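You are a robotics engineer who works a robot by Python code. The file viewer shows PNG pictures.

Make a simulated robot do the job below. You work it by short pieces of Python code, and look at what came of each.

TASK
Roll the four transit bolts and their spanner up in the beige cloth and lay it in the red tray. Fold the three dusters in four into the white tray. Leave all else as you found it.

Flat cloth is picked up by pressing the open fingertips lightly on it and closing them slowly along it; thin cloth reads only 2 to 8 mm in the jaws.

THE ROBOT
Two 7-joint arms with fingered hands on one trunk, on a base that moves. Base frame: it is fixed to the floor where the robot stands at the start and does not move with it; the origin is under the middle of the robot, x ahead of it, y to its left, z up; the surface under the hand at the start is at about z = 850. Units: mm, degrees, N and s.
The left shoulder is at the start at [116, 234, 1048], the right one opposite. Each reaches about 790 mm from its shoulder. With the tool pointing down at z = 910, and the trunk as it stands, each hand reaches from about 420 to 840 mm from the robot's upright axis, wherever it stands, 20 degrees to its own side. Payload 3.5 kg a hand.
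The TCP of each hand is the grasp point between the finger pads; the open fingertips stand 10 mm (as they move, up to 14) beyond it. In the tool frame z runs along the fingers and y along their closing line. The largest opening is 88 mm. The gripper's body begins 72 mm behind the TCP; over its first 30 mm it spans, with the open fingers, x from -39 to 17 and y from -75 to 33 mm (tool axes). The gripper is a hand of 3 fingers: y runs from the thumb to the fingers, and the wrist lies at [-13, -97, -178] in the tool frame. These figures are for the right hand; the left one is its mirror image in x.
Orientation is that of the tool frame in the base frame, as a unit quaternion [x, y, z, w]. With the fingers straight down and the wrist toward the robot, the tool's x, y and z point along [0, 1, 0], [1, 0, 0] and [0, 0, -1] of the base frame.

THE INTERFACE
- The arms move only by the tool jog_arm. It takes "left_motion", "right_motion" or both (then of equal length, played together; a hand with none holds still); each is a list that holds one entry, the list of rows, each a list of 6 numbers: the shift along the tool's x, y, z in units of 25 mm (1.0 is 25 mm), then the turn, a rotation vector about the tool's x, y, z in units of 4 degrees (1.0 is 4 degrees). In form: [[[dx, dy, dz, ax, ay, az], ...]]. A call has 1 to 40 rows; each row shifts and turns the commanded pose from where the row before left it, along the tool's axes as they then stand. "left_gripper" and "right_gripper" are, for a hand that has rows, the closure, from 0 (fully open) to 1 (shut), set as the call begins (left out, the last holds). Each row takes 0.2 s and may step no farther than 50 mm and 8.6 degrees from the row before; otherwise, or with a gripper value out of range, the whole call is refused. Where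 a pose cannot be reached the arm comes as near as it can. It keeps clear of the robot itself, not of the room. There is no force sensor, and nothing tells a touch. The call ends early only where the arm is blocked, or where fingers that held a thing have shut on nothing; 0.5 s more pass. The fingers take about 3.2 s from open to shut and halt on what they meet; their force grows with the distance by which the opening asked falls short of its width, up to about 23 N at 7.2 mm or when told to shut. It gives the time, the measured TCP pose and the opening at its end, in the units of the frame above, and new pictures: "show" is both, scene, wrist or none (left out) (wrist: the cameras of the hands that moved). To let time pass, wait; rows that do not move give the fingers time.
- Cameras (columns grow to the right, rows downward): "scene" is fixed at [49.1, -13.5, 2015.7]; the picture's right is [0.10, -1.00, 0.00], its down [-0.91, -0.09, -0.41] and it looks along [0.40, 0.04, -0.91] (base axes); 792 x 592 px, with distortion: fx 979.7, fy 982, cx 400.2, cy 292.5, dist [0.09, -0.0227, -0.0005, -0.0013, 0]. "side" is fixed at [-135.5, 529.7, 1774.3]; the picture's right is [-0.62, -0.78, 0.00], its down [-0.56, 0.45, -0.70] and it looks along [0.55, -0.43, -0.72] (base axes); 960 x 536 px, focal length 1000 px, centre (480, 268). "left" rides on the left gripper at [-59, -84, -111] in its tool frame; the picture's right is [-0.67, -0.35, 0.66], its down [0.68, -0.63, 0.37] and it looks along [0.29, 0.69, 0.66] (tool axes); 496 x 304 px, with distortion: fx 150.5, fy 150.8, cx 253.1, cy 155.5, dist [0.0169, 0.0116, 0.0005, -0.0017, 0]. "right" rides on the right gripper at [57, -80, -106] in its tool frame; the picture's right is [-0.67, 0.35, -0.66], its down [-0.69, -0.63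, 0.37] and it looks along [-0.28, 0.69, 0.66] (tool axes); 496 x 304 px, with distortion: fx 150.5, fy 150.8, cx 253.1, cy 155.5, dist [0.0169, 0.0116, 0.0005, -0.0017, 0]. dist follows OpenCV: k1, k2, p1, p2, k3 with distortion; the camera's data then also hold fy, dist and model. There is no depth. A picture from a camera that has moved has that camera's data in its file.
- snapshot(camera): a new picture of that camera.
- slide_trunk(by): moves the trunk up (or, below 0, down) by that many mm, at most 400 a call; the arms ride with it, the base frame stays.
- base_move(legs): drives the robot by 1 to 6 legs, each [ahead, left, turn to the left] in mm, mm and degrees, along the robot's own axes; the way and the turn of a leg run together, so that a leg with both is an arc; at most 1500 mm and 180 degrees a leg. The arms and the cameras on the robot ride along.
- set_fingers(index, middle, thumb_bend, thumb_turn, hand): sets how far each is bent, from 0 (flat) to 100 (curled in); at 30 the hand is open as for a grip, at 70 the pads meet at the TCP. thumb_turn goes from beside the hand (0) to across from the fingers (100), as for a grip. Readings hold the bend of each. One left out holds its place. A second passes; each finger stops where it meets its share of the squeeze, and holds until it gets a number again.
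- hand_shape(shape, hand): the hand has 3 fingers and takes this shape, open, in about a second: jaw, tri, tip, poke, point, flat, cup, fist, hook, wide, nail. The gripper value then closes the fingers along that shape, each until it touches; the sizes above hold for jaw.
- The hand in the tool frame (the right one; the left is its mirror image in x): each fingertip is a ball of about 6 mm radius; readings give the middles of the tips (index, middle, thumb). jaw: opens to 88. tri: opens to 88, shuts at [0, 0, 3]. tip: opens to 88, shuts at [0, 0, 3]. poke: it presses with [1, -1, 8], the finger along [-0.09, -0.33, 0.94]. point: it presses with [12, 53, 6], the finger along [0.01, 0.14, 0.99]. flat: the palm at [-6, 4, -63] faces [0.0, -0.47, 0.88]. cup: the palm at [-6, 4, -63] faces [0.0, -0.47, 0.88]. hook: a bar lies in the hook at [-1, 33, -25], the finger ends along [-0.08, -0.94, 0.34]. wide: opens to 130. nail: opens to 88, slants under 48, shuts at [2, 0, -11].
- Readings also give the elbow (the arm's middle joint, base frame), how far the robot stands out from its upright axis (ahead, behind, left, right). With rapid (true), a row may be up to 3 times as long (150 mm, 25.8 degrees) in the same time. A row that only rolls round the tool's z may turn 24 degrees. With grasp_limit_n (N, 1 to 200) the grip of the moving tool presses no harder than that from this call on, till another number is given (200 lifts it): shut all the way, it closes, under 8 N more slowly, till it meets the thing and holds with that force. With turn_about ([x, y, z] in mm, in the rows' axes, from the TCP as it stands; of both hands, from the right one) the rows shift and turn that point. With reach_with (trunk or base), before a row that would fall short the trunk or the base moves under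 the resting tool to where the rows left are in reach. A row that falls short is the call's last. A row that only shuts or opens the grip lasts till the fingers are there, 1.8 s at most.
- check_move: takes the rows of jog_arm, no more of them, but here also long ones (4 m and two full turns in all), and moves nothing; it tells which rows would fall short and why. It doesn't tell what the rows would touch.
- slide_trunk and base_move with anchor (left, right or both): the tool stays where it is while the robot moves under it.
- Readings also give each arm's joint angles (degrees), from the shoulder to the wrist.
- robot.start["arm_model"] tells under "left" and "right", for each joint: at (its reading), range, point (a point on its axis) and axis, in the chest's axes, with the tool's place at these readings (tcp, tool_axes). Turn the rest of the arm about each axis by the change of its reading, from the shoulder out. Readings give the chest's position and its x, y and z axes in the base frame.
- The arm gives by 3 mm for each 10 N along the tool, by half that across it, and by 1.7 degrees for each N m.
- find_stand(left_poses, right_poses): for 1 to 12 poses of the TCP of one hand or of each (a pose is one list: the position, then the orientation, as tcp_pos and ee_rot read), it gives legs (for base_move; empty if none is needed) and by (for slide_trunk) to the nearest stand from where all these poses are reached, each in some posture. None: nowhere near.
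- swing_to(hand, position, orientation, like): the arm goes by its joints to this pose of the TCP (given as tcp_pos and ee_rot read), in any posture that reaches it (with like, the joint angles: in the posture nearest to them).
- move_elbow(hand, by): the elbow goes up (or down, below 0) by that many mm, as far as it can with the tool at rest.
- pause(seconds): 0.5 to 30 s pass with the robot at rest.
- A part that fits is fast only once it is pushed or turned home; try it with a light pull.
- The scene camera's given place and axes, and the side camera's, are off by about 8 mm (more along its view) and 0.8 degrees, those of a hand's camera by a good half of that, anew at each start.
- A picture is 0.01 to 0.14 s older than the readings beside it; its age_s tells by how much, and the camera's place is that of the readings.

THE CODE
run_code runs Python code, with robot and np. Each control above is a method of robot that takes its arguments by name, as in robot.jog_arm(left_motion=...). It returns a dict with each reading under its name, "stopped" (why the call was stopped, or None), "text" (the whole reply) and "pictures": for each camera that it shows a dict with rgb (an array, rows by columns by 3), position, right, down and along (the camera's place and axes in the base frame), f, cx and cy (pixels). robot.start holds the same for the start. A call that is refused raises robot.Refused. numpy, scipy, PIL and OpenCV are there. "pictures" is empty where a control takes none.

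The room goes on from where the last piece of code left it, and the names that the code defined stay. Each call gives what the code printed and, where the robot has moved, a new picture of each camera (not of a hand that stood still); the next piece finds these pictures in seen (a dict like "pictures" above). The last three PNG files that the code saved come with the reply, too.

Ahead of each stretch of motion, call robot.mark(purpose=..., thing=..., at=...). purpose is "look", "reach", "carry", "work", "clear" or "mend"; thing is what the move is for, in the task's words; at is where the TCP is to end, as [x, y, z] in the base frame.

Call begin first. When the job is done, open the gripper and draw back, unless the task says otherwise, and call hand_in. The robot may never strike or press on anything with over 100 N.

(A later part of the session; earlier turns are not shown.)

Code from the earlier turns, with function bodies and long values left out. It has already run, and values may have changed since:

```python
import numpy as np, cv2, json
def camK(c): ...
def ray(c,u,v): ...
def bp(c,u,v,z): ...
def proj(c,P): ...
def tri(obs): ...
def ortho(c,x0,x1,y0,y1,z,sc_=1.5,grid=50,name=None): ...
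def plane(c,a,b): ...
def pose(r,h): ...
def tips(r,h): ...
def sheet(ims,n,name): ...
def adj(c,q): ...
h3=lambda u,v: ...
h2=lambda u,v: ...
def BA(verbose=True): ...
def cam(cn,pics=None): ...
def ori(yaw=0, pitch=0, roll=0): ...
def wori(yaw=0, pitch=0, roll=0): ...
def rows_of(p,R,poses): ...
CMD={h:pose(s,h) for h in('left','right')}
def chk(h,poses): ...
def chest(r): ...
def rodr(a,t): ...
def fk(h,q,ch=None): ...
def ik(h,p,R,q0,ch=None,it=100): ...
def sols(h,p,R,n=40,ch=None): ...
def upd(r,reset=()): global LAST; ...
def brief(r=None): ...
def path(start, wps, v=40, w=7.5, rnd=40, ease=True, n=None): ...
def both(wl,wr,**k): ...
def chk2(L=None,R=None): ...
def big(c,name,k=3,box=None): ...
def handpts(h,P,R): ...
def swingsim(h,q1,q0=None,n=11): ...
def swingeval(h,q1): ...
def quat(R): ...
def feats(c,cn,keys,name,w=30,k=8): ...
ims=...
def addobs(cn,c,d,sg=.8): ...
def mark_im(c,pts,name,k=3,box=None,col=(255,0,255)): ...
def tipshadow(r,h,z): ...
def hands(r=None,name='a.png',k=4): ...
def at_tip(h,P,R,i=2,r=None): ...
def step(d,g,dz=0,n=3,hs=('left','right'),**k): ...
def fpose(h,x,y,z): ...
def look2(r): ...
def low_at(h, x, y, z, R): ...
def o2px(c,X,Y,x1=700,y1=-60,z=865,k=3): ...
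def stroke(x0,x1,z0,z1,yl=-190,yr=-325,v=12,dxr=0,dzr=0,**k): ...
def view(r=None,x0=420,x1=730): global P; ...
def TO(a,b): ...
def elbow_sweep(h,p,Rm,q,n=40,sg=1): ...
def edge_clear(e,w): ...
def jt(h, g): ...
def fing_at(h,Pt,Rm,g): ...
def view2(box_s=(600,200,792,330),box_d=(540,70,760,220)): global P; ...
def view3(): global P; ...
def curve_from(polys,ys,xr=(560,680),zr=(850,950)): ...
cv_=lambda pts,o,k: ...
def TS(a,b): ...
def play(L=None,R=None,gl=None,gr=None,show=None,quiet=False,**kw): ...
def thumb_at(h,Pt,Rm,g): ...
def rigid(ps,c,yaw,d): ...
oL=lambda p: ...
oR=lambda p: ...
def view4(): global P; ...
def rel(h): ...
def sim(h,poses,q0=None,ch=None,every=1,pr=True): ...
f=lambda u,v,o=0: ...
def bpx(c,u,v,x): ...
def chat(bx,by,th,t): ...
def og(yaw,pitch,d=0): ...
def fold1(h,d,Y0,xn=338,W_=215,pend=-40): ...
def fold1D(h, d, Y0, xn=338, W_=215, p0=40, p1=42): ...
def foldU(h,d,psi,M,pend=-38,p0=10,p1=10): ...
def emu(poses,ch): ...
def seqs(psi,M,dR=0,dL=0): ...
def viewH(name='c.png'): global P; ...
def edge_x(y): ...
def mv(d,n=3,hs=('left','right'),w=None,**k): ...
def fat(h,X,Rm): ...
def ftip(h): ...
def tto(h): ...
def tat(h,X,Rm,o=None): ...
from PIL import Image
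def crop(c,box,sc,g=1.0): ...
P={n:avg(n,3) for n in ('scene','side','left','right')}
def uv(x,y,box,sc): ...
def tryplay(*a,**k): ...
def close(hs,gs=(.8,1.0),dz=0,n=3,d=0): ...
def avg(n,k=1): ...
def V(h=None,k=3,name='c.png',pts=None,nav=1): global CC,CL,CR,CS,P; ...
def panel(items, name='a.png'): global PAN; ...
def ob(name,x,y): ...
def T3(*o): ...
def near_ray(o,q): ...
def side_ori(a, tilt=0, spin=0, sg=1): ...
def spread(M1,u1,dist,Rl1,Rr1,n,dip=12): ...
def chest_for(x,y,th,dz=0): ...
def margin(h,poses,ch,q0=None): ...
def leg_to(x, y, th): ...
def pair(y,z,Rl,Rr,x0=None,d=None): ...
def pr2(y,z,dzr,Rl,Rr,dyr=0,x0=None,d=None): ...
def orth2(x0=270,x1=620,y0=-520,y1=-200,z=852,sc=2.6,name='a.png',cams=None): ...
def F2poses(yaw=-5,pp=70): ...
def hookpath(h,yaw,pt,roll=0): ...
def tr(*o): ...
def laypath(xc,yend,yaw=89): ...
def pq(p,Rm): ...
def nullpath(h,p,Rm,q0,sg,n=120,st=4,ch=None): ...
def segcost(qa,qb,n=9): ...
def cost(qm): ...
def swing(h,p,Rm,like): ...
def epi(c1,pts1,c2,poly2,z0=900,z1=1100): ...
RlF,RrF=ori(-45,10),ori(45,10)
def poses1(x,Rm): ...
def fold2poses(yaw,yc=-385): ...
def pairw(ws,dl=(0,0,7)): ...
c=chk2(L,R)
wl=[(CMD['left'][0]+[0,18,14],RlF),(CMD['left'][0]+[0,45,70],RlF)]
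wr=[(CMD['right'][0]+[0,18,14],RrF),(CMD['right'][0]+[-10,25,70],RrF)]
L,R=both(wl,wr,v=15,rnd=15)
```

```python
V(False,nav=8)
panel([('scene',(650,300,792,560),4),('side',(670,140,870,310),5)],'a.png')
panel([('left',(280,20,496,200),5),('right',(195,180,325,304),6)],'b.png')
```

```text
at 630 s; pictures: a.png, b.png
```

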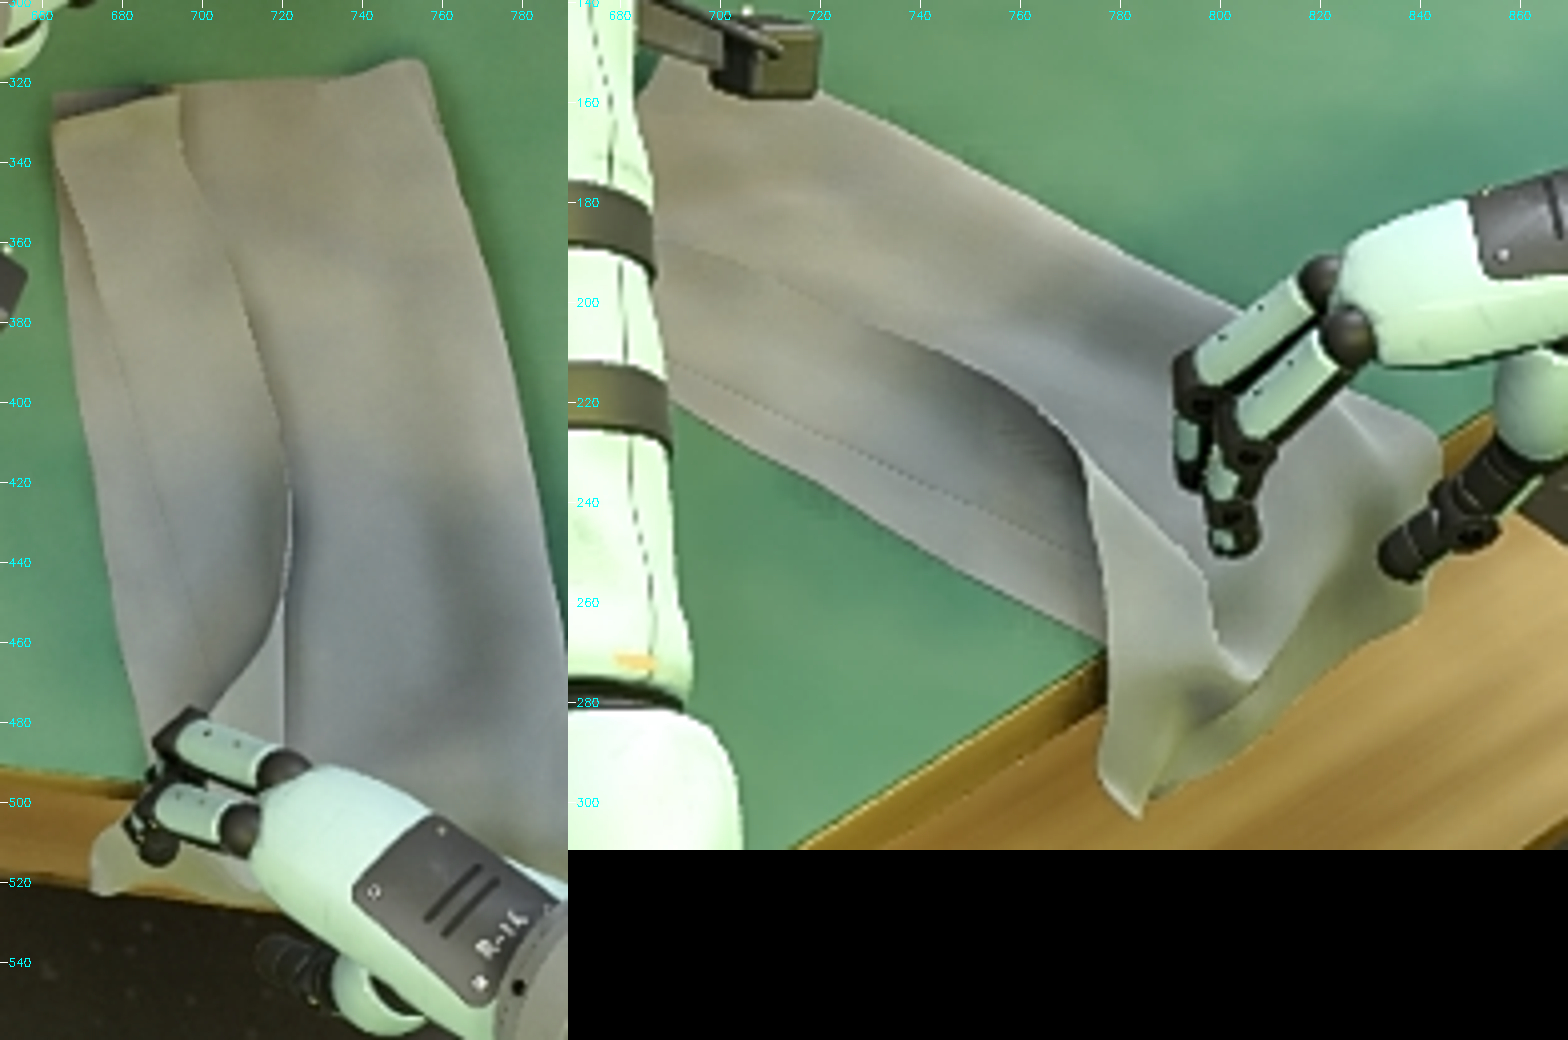

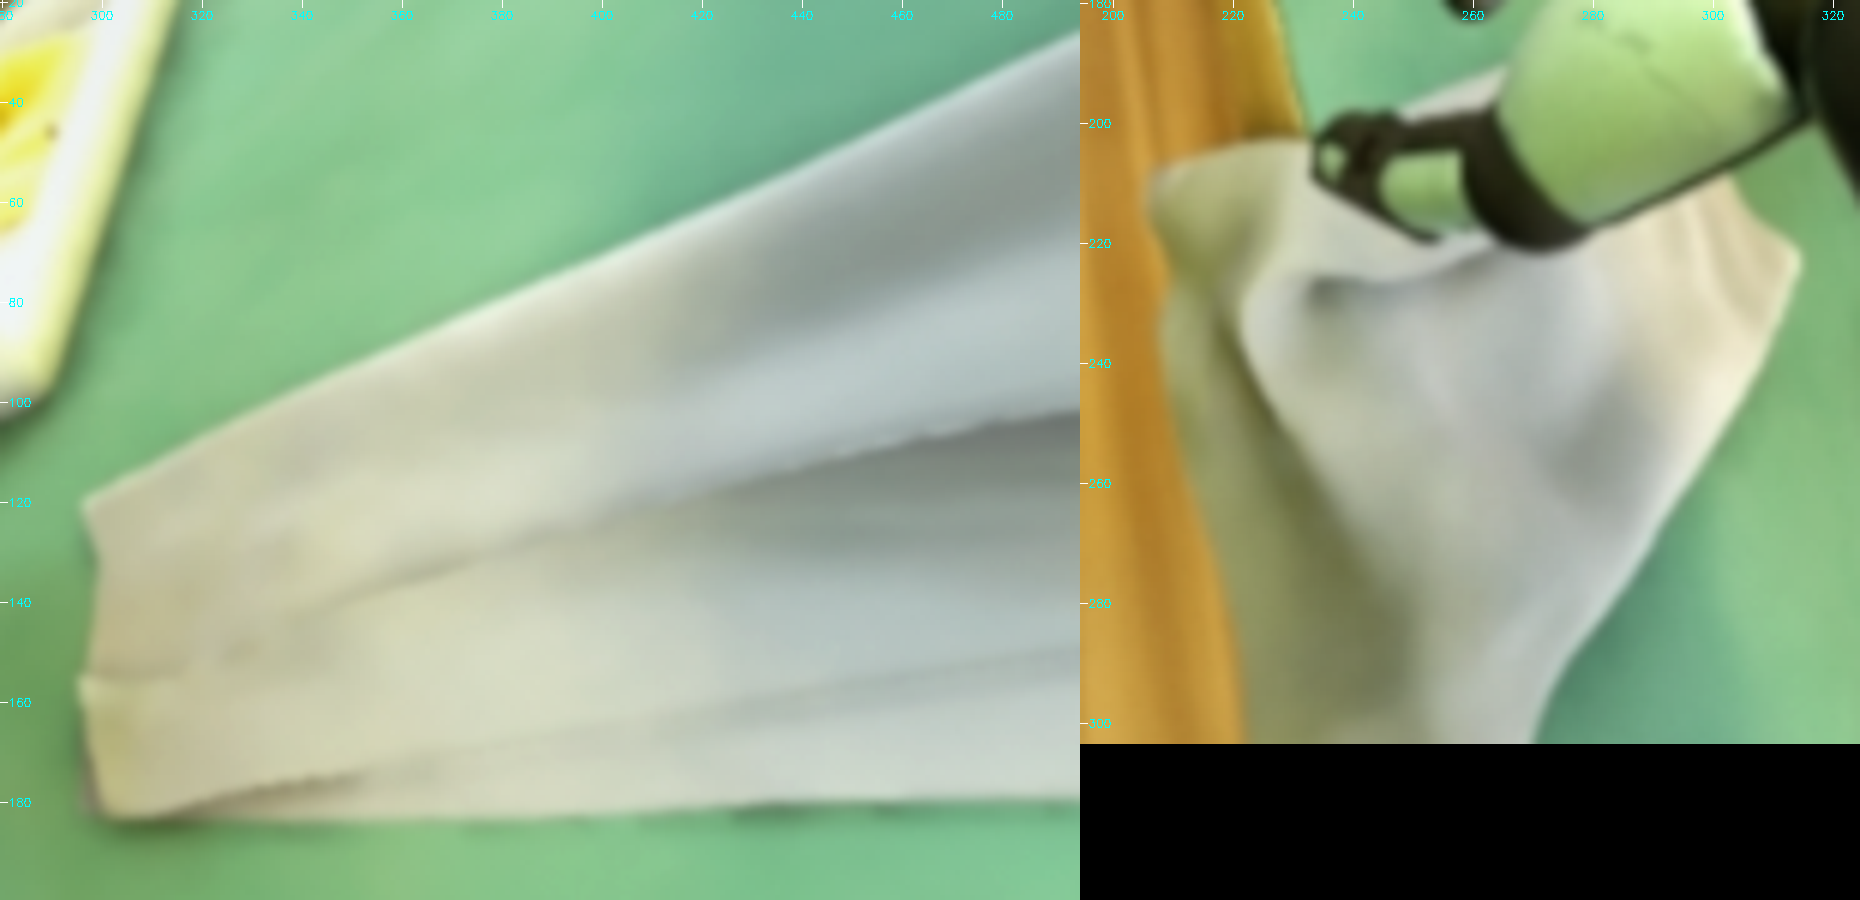

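```python
e=epi(CS,[(773,232),(765,222),(750,213),(732,205),(712,195),(695,189)],CC,[(694,323),(696,340),(708,365),(718,400),(722,425),(720,450),(712,468),(702,478)],850,900)
e=epi(CS,[(773,251),(745,237),(720,225),(695,213)],CC,[(663,331),(670,350),(680,390),(690,430),(700,470),(703,480)],848,880)
gt=.55; Rt=ori(-68,-4)
W=[fing_at('left',(400,-388,905),Rt,gt),fing_at('left',(388,-388,868),Rt,gt),fing_at('left',(408,-364,864),Rt,gt),fing_at('left',(470,-346,863),Rt,gt),fing_at('left',(530,-330,863),Rt,gt)]
WR=[(np.array([262,-420,925.]),ori(45,20))]
L=path(CMD['left'],W[:2],v=26,rnd=25); R=path(CMD['right'],WR,n=len(L)); L2=path(L[-1],W[2:],v=13,rnd=15)
print(chk2(L+L2,R))
```

```text
(773, 232) [ 366.2 -363.   873.5] 0.2 R px [[265. 214.]]
(765, 222) [ 386.  -370.7  872.5] 0.3 R px [[273. 216.]]
(750, 213) [ 415.  -376.6  864.5] 0.1 R px [[279. 217.]]
(732, 205) [ 444.7 -375.6  858.5] 0.1 R px [[284. 214.]]
(712, 195) [ 475.5 -369.   859. ] 0.4 R px [[290. 208.]]
(695, 189) [ 500.9 -362.7  856. ] 0.2 R px [[292. 204.]]
(773, 251) [ 352.7 -353.   855. ] 0.1 R px [[250. 212.]]
(745, 237) [ 393.3 -344.4  855. ] 0.2 R px [[263. 203.]]
(720, 225) [ 430.7 -337.1  853.5] 0.4 R px [[271. 197.]]
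(695, 213) [ 469.2 -329.7  852. ] 0.1 R px [[279. 192.]]
every row is in reach
at 630 s; pictures: scene, side
```

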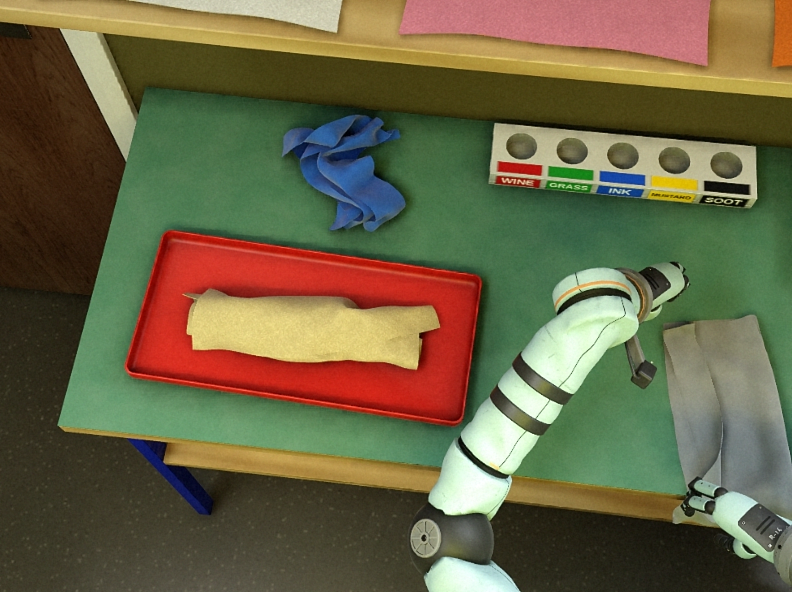

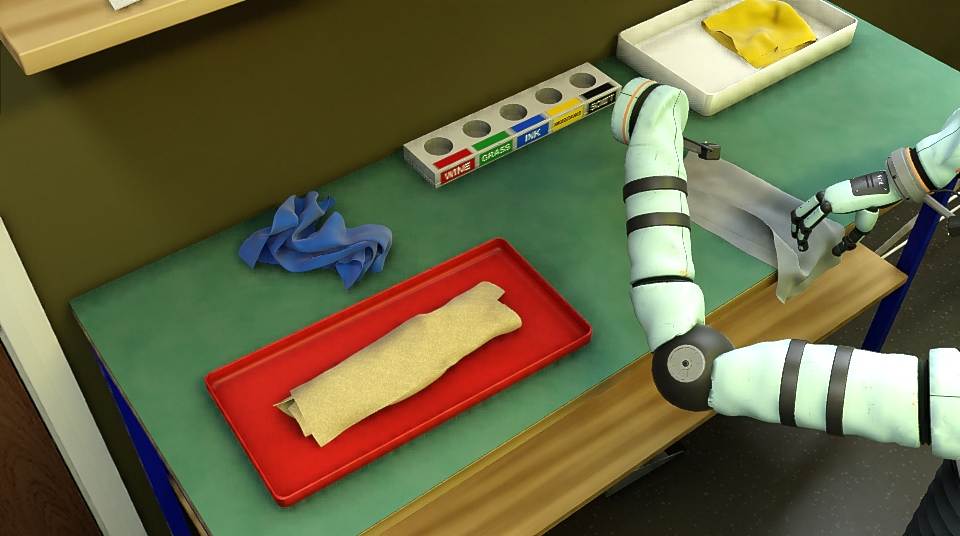

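```python
robot.mark(purpose='mend',thing='grey duster, turned-back edge',at=[525,-310,866])
W=[fing_at('left',(395,-392,905),Rt,gt),fing_at('left',(378,-388,866),Rt,gt),fing_at('left',(390,-364,862),Rt,gt),fing_at('left',(440,-352,862),Rt,gt)]
WR=[(np.array([250,-430,915.]),ori(45,25))]
R=path(CMD['right'],WR,v=25); L=path(CMD['left'],W[:2],v=26,rnd=25); R=R+[R[-1]]*(len(L)-len(R)); L2=path(L[-1],W[2:],v=11,rnd=10)
c=chk2(L+L2,R); print(c)
if 'every row' in c: r=tryplay(L+L2,R+[R[-1]]*len(L2),gl=gt); print(tips(r,'left').round(1))
V(False,nav=3)
panel([('scene',(650,300,792,560),3),('side',(670,140,870,310),4),('left',(200,80,496,260),2)],'a.png')
```

```text
every row is in reach
t 634.3 stopped None base [-170.3, -420.5, -8.9] chest [-114.6, -429.0, 1042.7]
  left [ 428.5 -330.1  867.7] err [-0.1 -1.   0.3] 0.4 w 38.5 q [64, 53, -25, 98, 110, -100, 17] el [222.0, -56.0, 943.0]
  right [ 249.9 -431.4  914.9] err [-0.1 -1.4 -0.1] 0.1 w 30.7 q [70, 37, -47, 138, 60, -87, 71] el [137.0, -814.0, 913.0]
[[ 434.1 -355.5  862.7]
 [ 446.9 -350.7  862.9]
 [ 417.9 -305.9  867.8]]
at 634 s; pictures: scene, right, left, side, a.png
```

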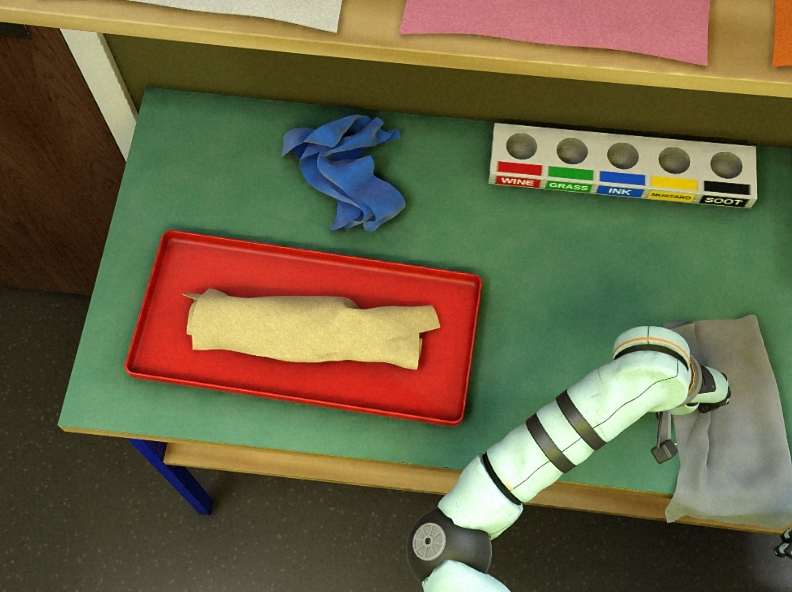

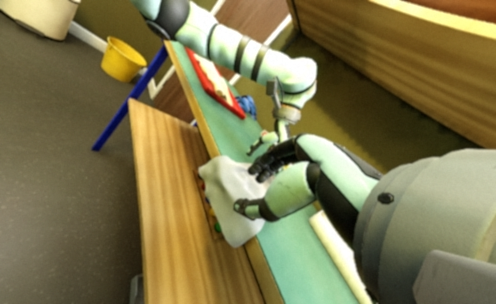

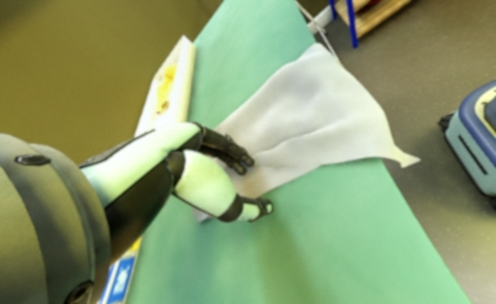

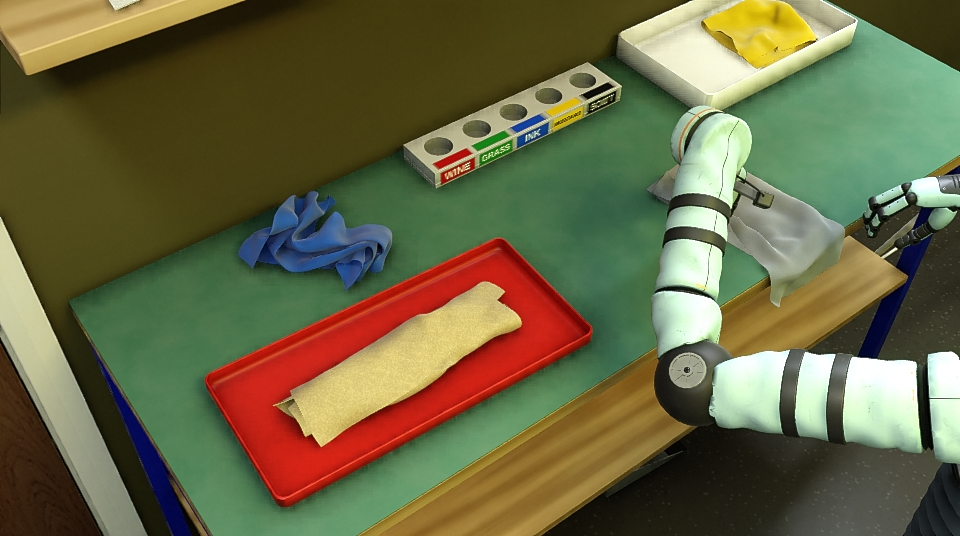

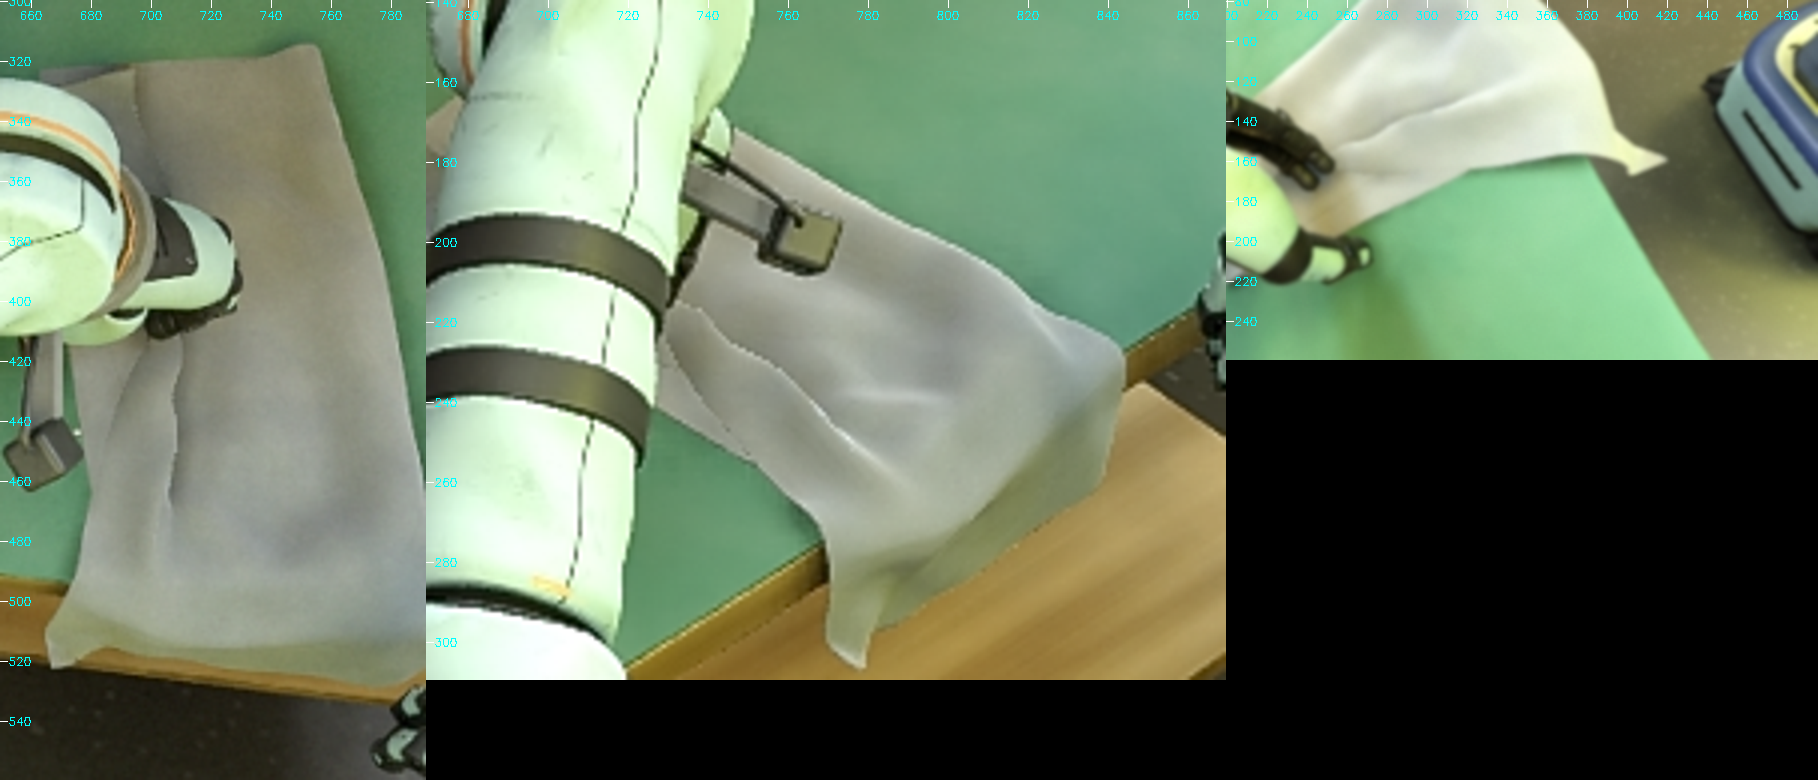

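```python
V(False,nav=8)
def enh(im,box,sc):
    a=im[box[1]:box[3],box[0]:box[2]].astype(np.float32); g=cv2.resize(a,None,fx=sc,fy=sc,interpolation=cv2.INTER_CUBIC)
    b=cv2.GaussianBlur(g,(0,0),sc*5); return np.clip(140+(b-140)*.6+(g-b)*3.2,0,255).astype(np.uint8)
ims=[enh(P['left'],(180,90,350,230),6),enh(P['scene'],(655,310,765,450),6)]
Image.fromarray(np.hstack(ims)).save('a.png')
```

```text
Traceback (most recent call last):
  File "code297", line 5, in <module>
    ims=[enh(P['left'],(180,90,350,230),6),enh(P['scene'],(655,310,765,450),6)]
         ~~~^^^^^^^^^^^^^^^^^^^^^^^^^^^^^^
  File "code297", line 3, in enh
    a=im[box[1]:box[3],box[0]:box[2]].astype(np.float32); g=cv2.resize(a,None,fx=sc,fy=sc,interpolation=cv2.INTER_CUBIC)
      ~~^^^^^^^^^^^^^^^^^^^^^^^^^^^^^
KeyError: (slice(90, 230, None), slice(180, 350, None))
at 634 s; pictures: none, as the robot has not moved
```

```python
ims=[enh(np.asarray(P['left']['rgb']),(180,90,350,230),6),enh(np.asarray(P['scene']['rgb']),(655,310,765,450),6)]
Image.fromarray(np.hstack(ims)).save('a.png')
```

```text
at 634 s; pictures: a.png
```

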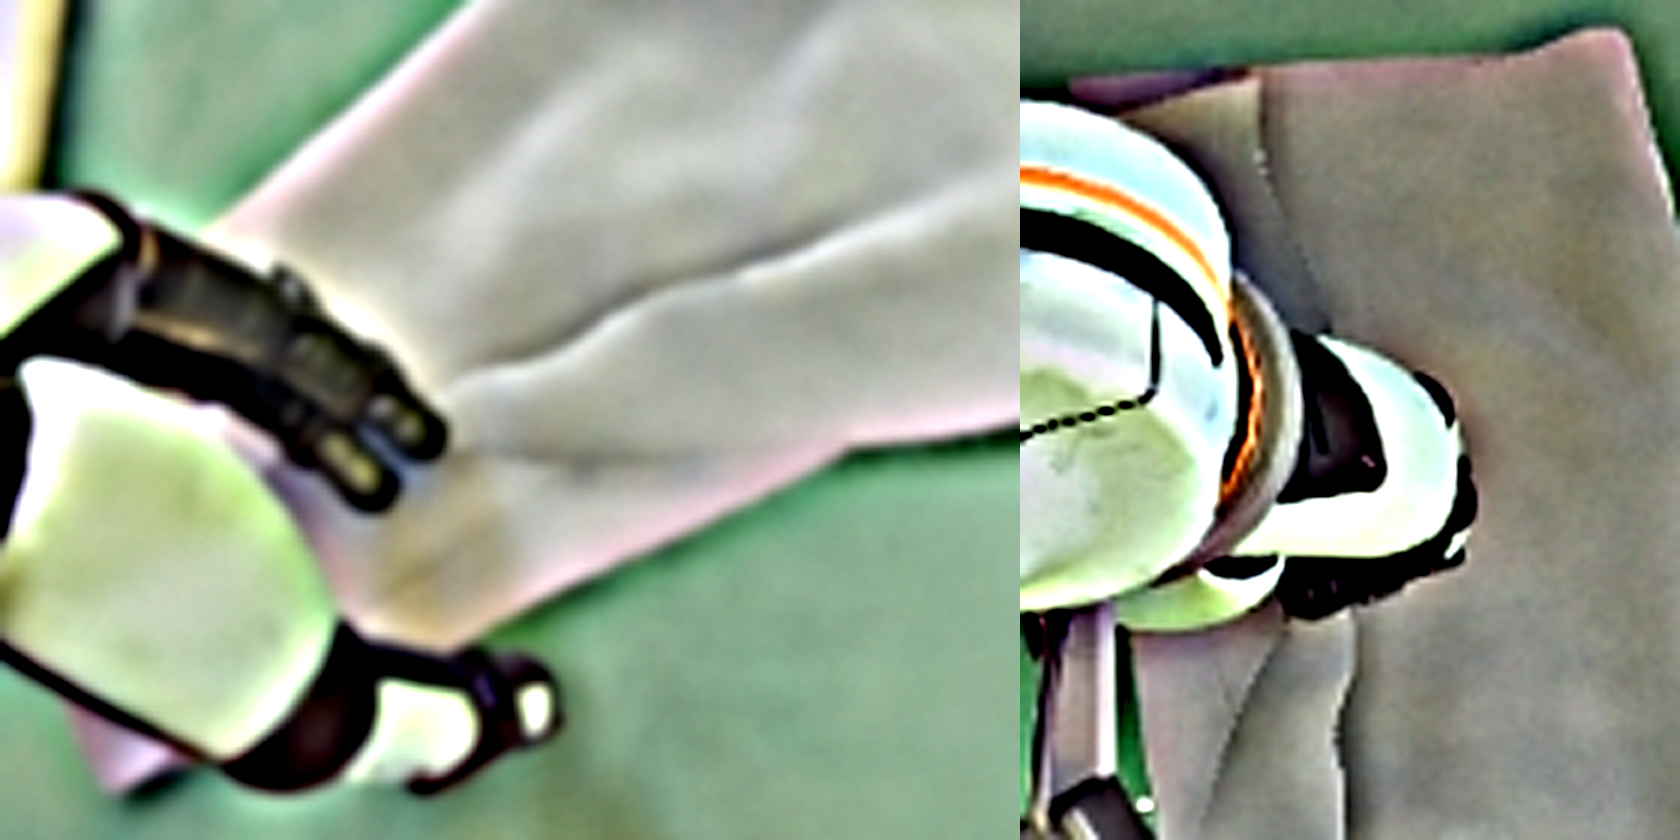

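```python
W=[fing_at('left',(445,-360,885),Rt,gt),fing_at('left',(535,-385,890),ori(-75,-4),gt)]
L=path(CMD['left'],W,v=22,rnd=15); c=chk2(L,None); print(c)
r=tryplay(L,None,quiet=True); print(tips(r,'left').round(1))
V(False,nav=6)
panel([('scene',(650,290,792,540),3),('side',(630,130,800,260),4),('left',(190,100,400,304),3)],'a.png')
```

```text
every row is in reach
[[ 529.2 -387.8  890.7]
 [ 542.5 -384.6  890.9]
 [ 519.1 -336.5  895.6]]
at 636 s; pictures: scene, left, side, a.png
```

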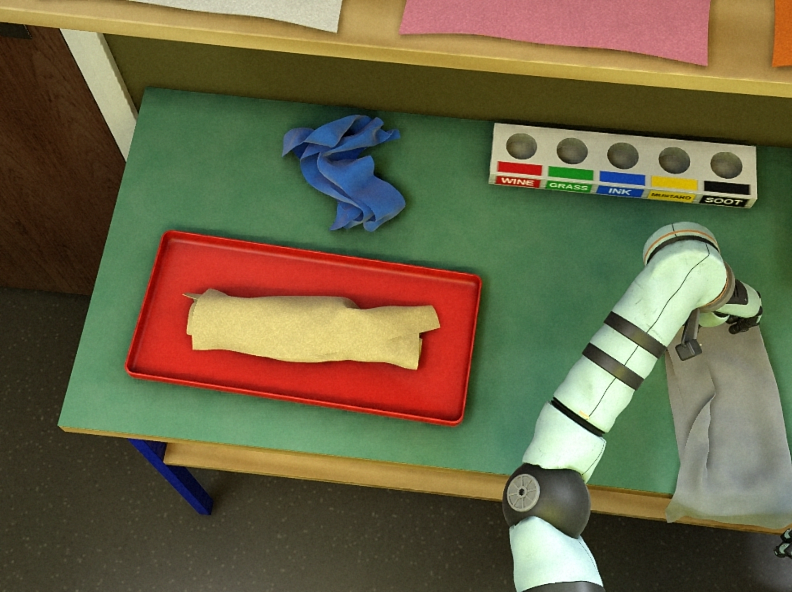

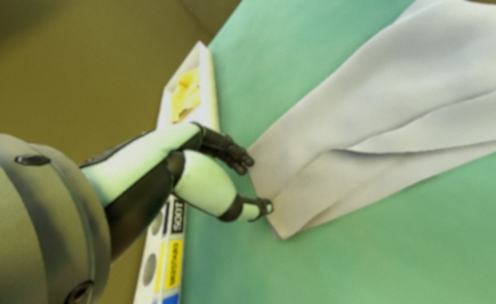

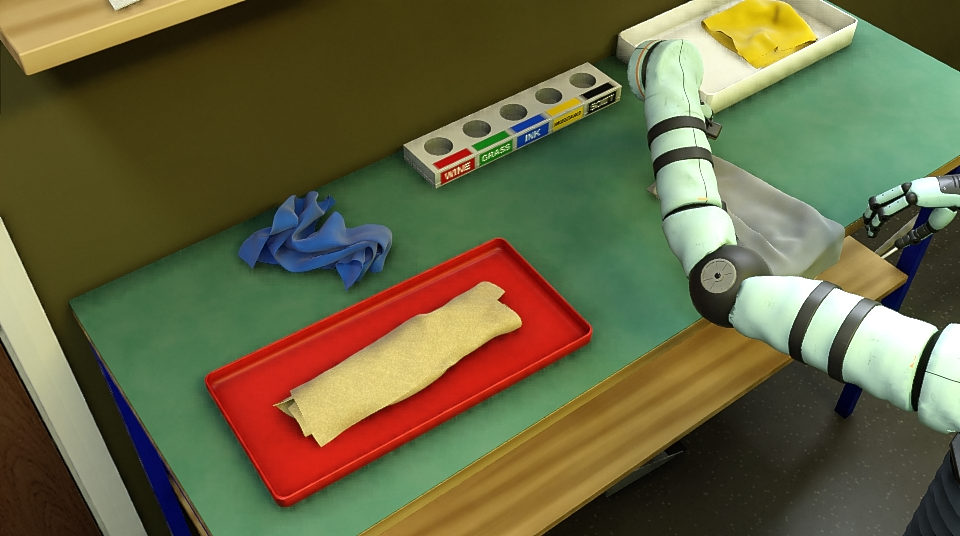

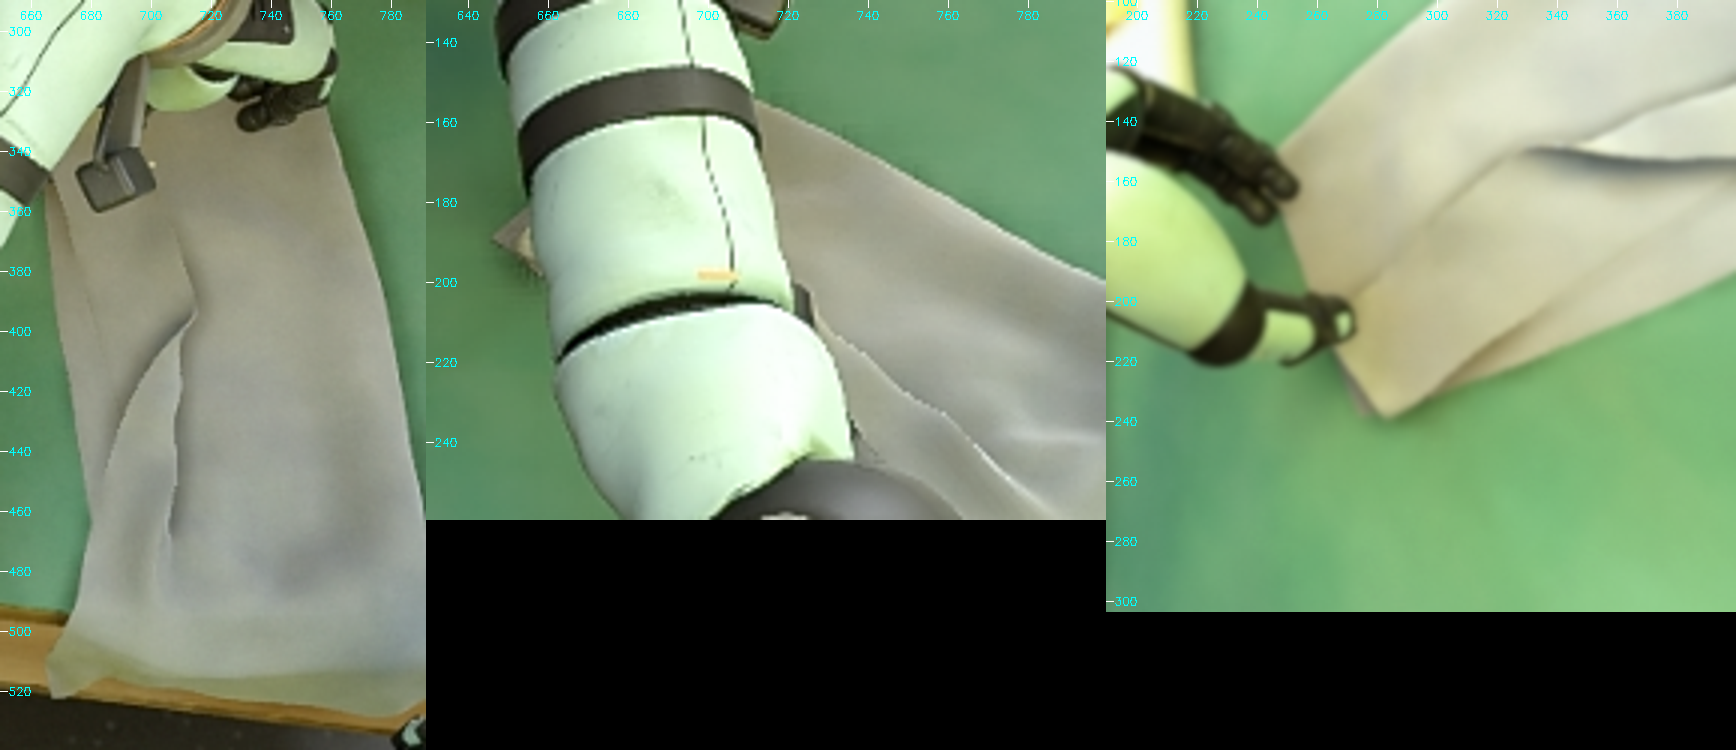

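```python
ims=[enh(np.asarray(P['left']['rgb']),(260,90,496,250),5),enh(np.asarray(P['scene']['rgb']),(660,350,760,483),6)]
Image.fromarray(np.hstack([ims[0][:798],ims[1]])).save('a.png')
print('left line (edge)'); e=epi(CC,[(715,394),(709,398),(702,406),(695,417),(689,432),(685,447)],CL,[(327,150),(345,150.5),(370,153),(400,153),(440,149),(496,141)],850,890)
print('right line'); e=epi(CC,[(710,402),(709.5,415),(708,432),(708,450),(706,467)],CL,[(345,149),(360,141),(385,132),(410,121),(450,107),(496,92)],850,890)
print('far flap edge'); e=epi(CC,[(713,385),(709,368),(703,355)],CL,[(327,150),(312,160),(295,175),(275,195)],848,880)
```

```text
left line (edge)
(715, 394) [ 454.1 -371.1  861.5] 0.1 R px [[267. 179.]]
(709, 398) [ 445.  -360.6  871.5] 0.1 R px [[266. 172.]]
(702, 406) [ 434.3 -352.   871. ] 0.2 R px [[263. 169.]]
(695, 417) [ 420.3 -343.6  869.5] 0.1 R px [[258. 166.]]
(689, 432) [ 402.1 -336.8  866. ] 0.2 R px [[251. 163.]]
(685, 447) [ 384.7 -332.8  861. ] 0.1 R px [[245. 162.]]
right line
(710, 402) [ 439.8 -361.5  872. ] 0.0 R px [[266. 172.]]
(709.5, 415) [ 422.7 -359.4  874.5] 0.1 R px [[263. 170.]]
(708, 432) [ 400.1 -355.2  879.5] 0.2 R px [[259. 166.]]
(708, 450) [ 381.6 -357.6  868. ] 0.2 R px [[251. 169.]]
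(706, 467) [ 363.8 -357.4  857.5] 2.5 R px [[243. 171.]]
far flap edge
(713, 385) [ 459.1 -363.7  879.5] 0.3 R px [[272. 172.]]
(709, 368) [ 481.5 -360.8  876.5] 0.1 R px [[274. 173.]]
(703, 355) [ 496.6 -353.4  879.5] 1.0 R px [[276. 170.]]
at 636 s; pictures: a.png
```

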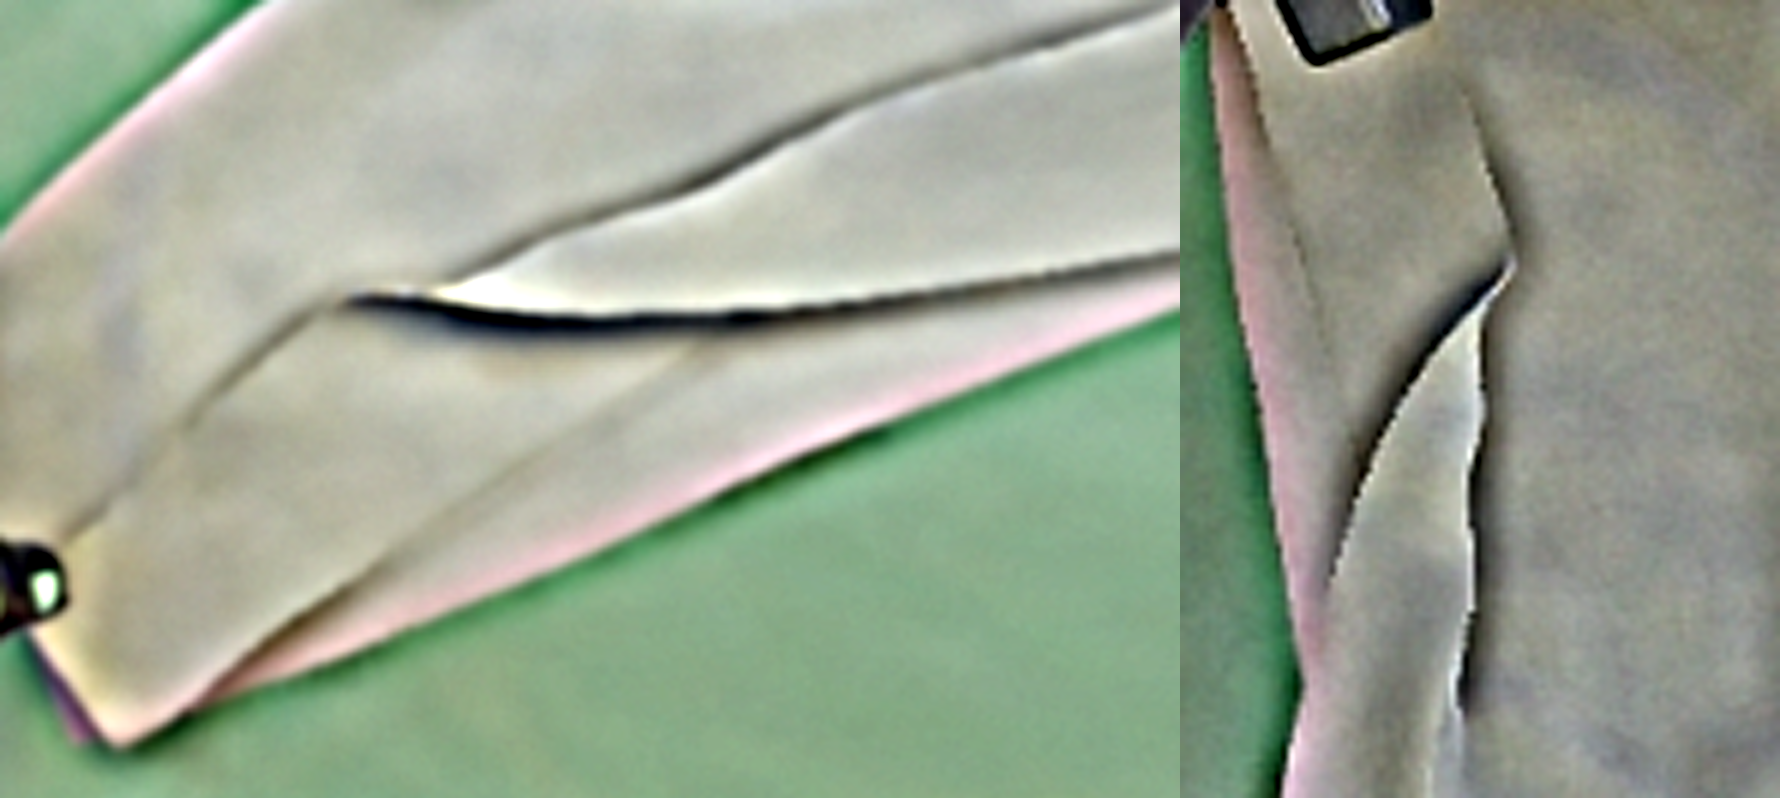

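```python
gt=.62; Rt=ori(-108,8)
Cc=np.array([428,-358,863.5])
ty=Rt[:,1].copy(); ty[2]=0; ty/=np.linalg.norm(ty)
W=[thumb_at('left',Cc-26*ty+[10,0,28],Rt,gt),thumb_at('left',Cc-24*ty+[0,0,-.5],Rt,gt)]
L=path(CMD['left'],W,v=18,rnd=12); c=chk2(L,None); print(c)
if 'every row' in c:
    r=tryplay(L,None,gl=gt,quiet=True); print(tips(r,'left').round(1))
V(False,nav=4)
panel([('scene',(650,350,792,500),4),('left',(200,110,350,260),5)],'a.png')
```

```text
every row is in reach
[[ 415.8 -377.3  867.8]
 [ 430.3 -381.6  869.2]
 [ 435.2 -335.7  862.8]]
at 638 s; pictures: scene, left, side, a.png
```

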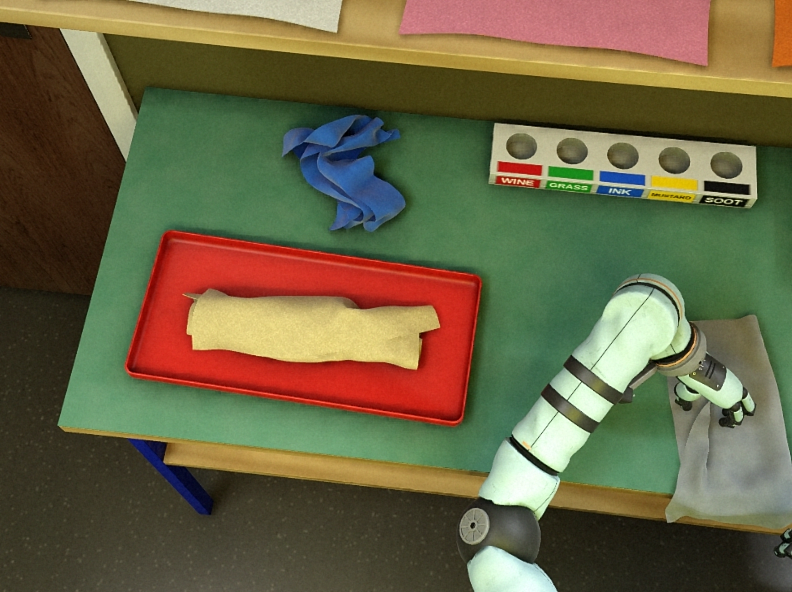

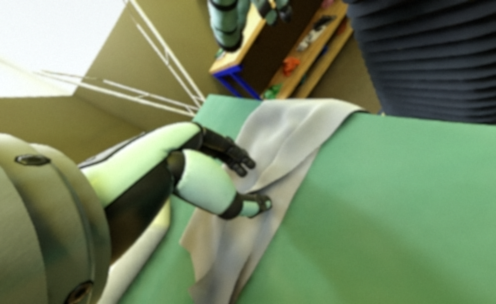

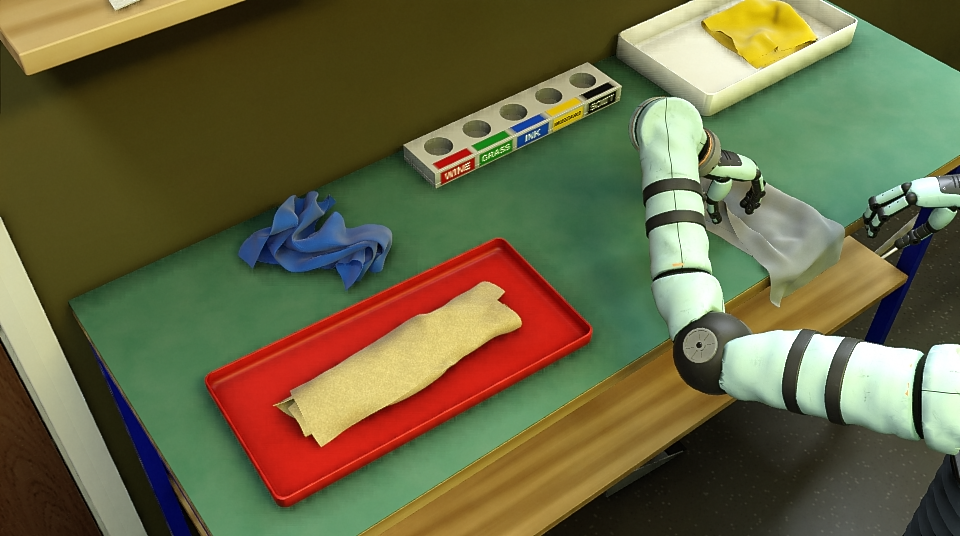

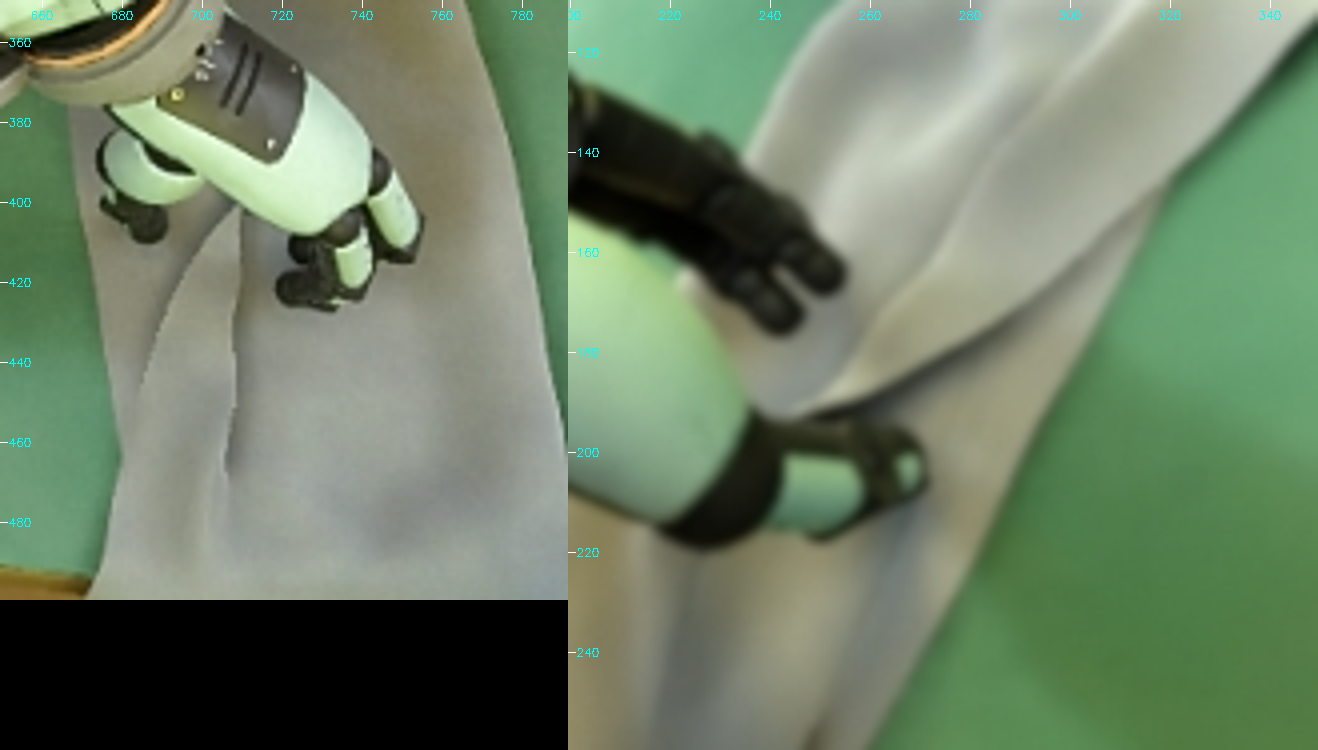

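```python
r=close(('left',),gs=(.82,1.0),dz=-1.5,n=2)
r=mv([10,6,40],4,hs=('left',),quiet=True); print(r['left_gripper_width'])
V(False,nav=4)
panel([('scene',(640,300,792,540),3),('side',(630,130,860,310),3),('left',(170,80,380,304),3)],'a.png')
```

```text
0.82 left w 15.6 [[419.4, -369.4, 867.0], [432.3, -374.1, 865.1], [433.1, -343.7, 863.9]]
1.0 left w 0.0 [[423.0, -355.6, 864.7], [438.5, -357.5, 863.5], [430.0, -357.6, 866.6]]
left [[431.2, -352.0, 904.0], [447.8, -355.4, 904.7], [440.9, -349.3, 905.9]] [70.0, 71.0, 72.0, 100.0]
0.0
at 643 s; pictures: scene, left, side, a.png
```

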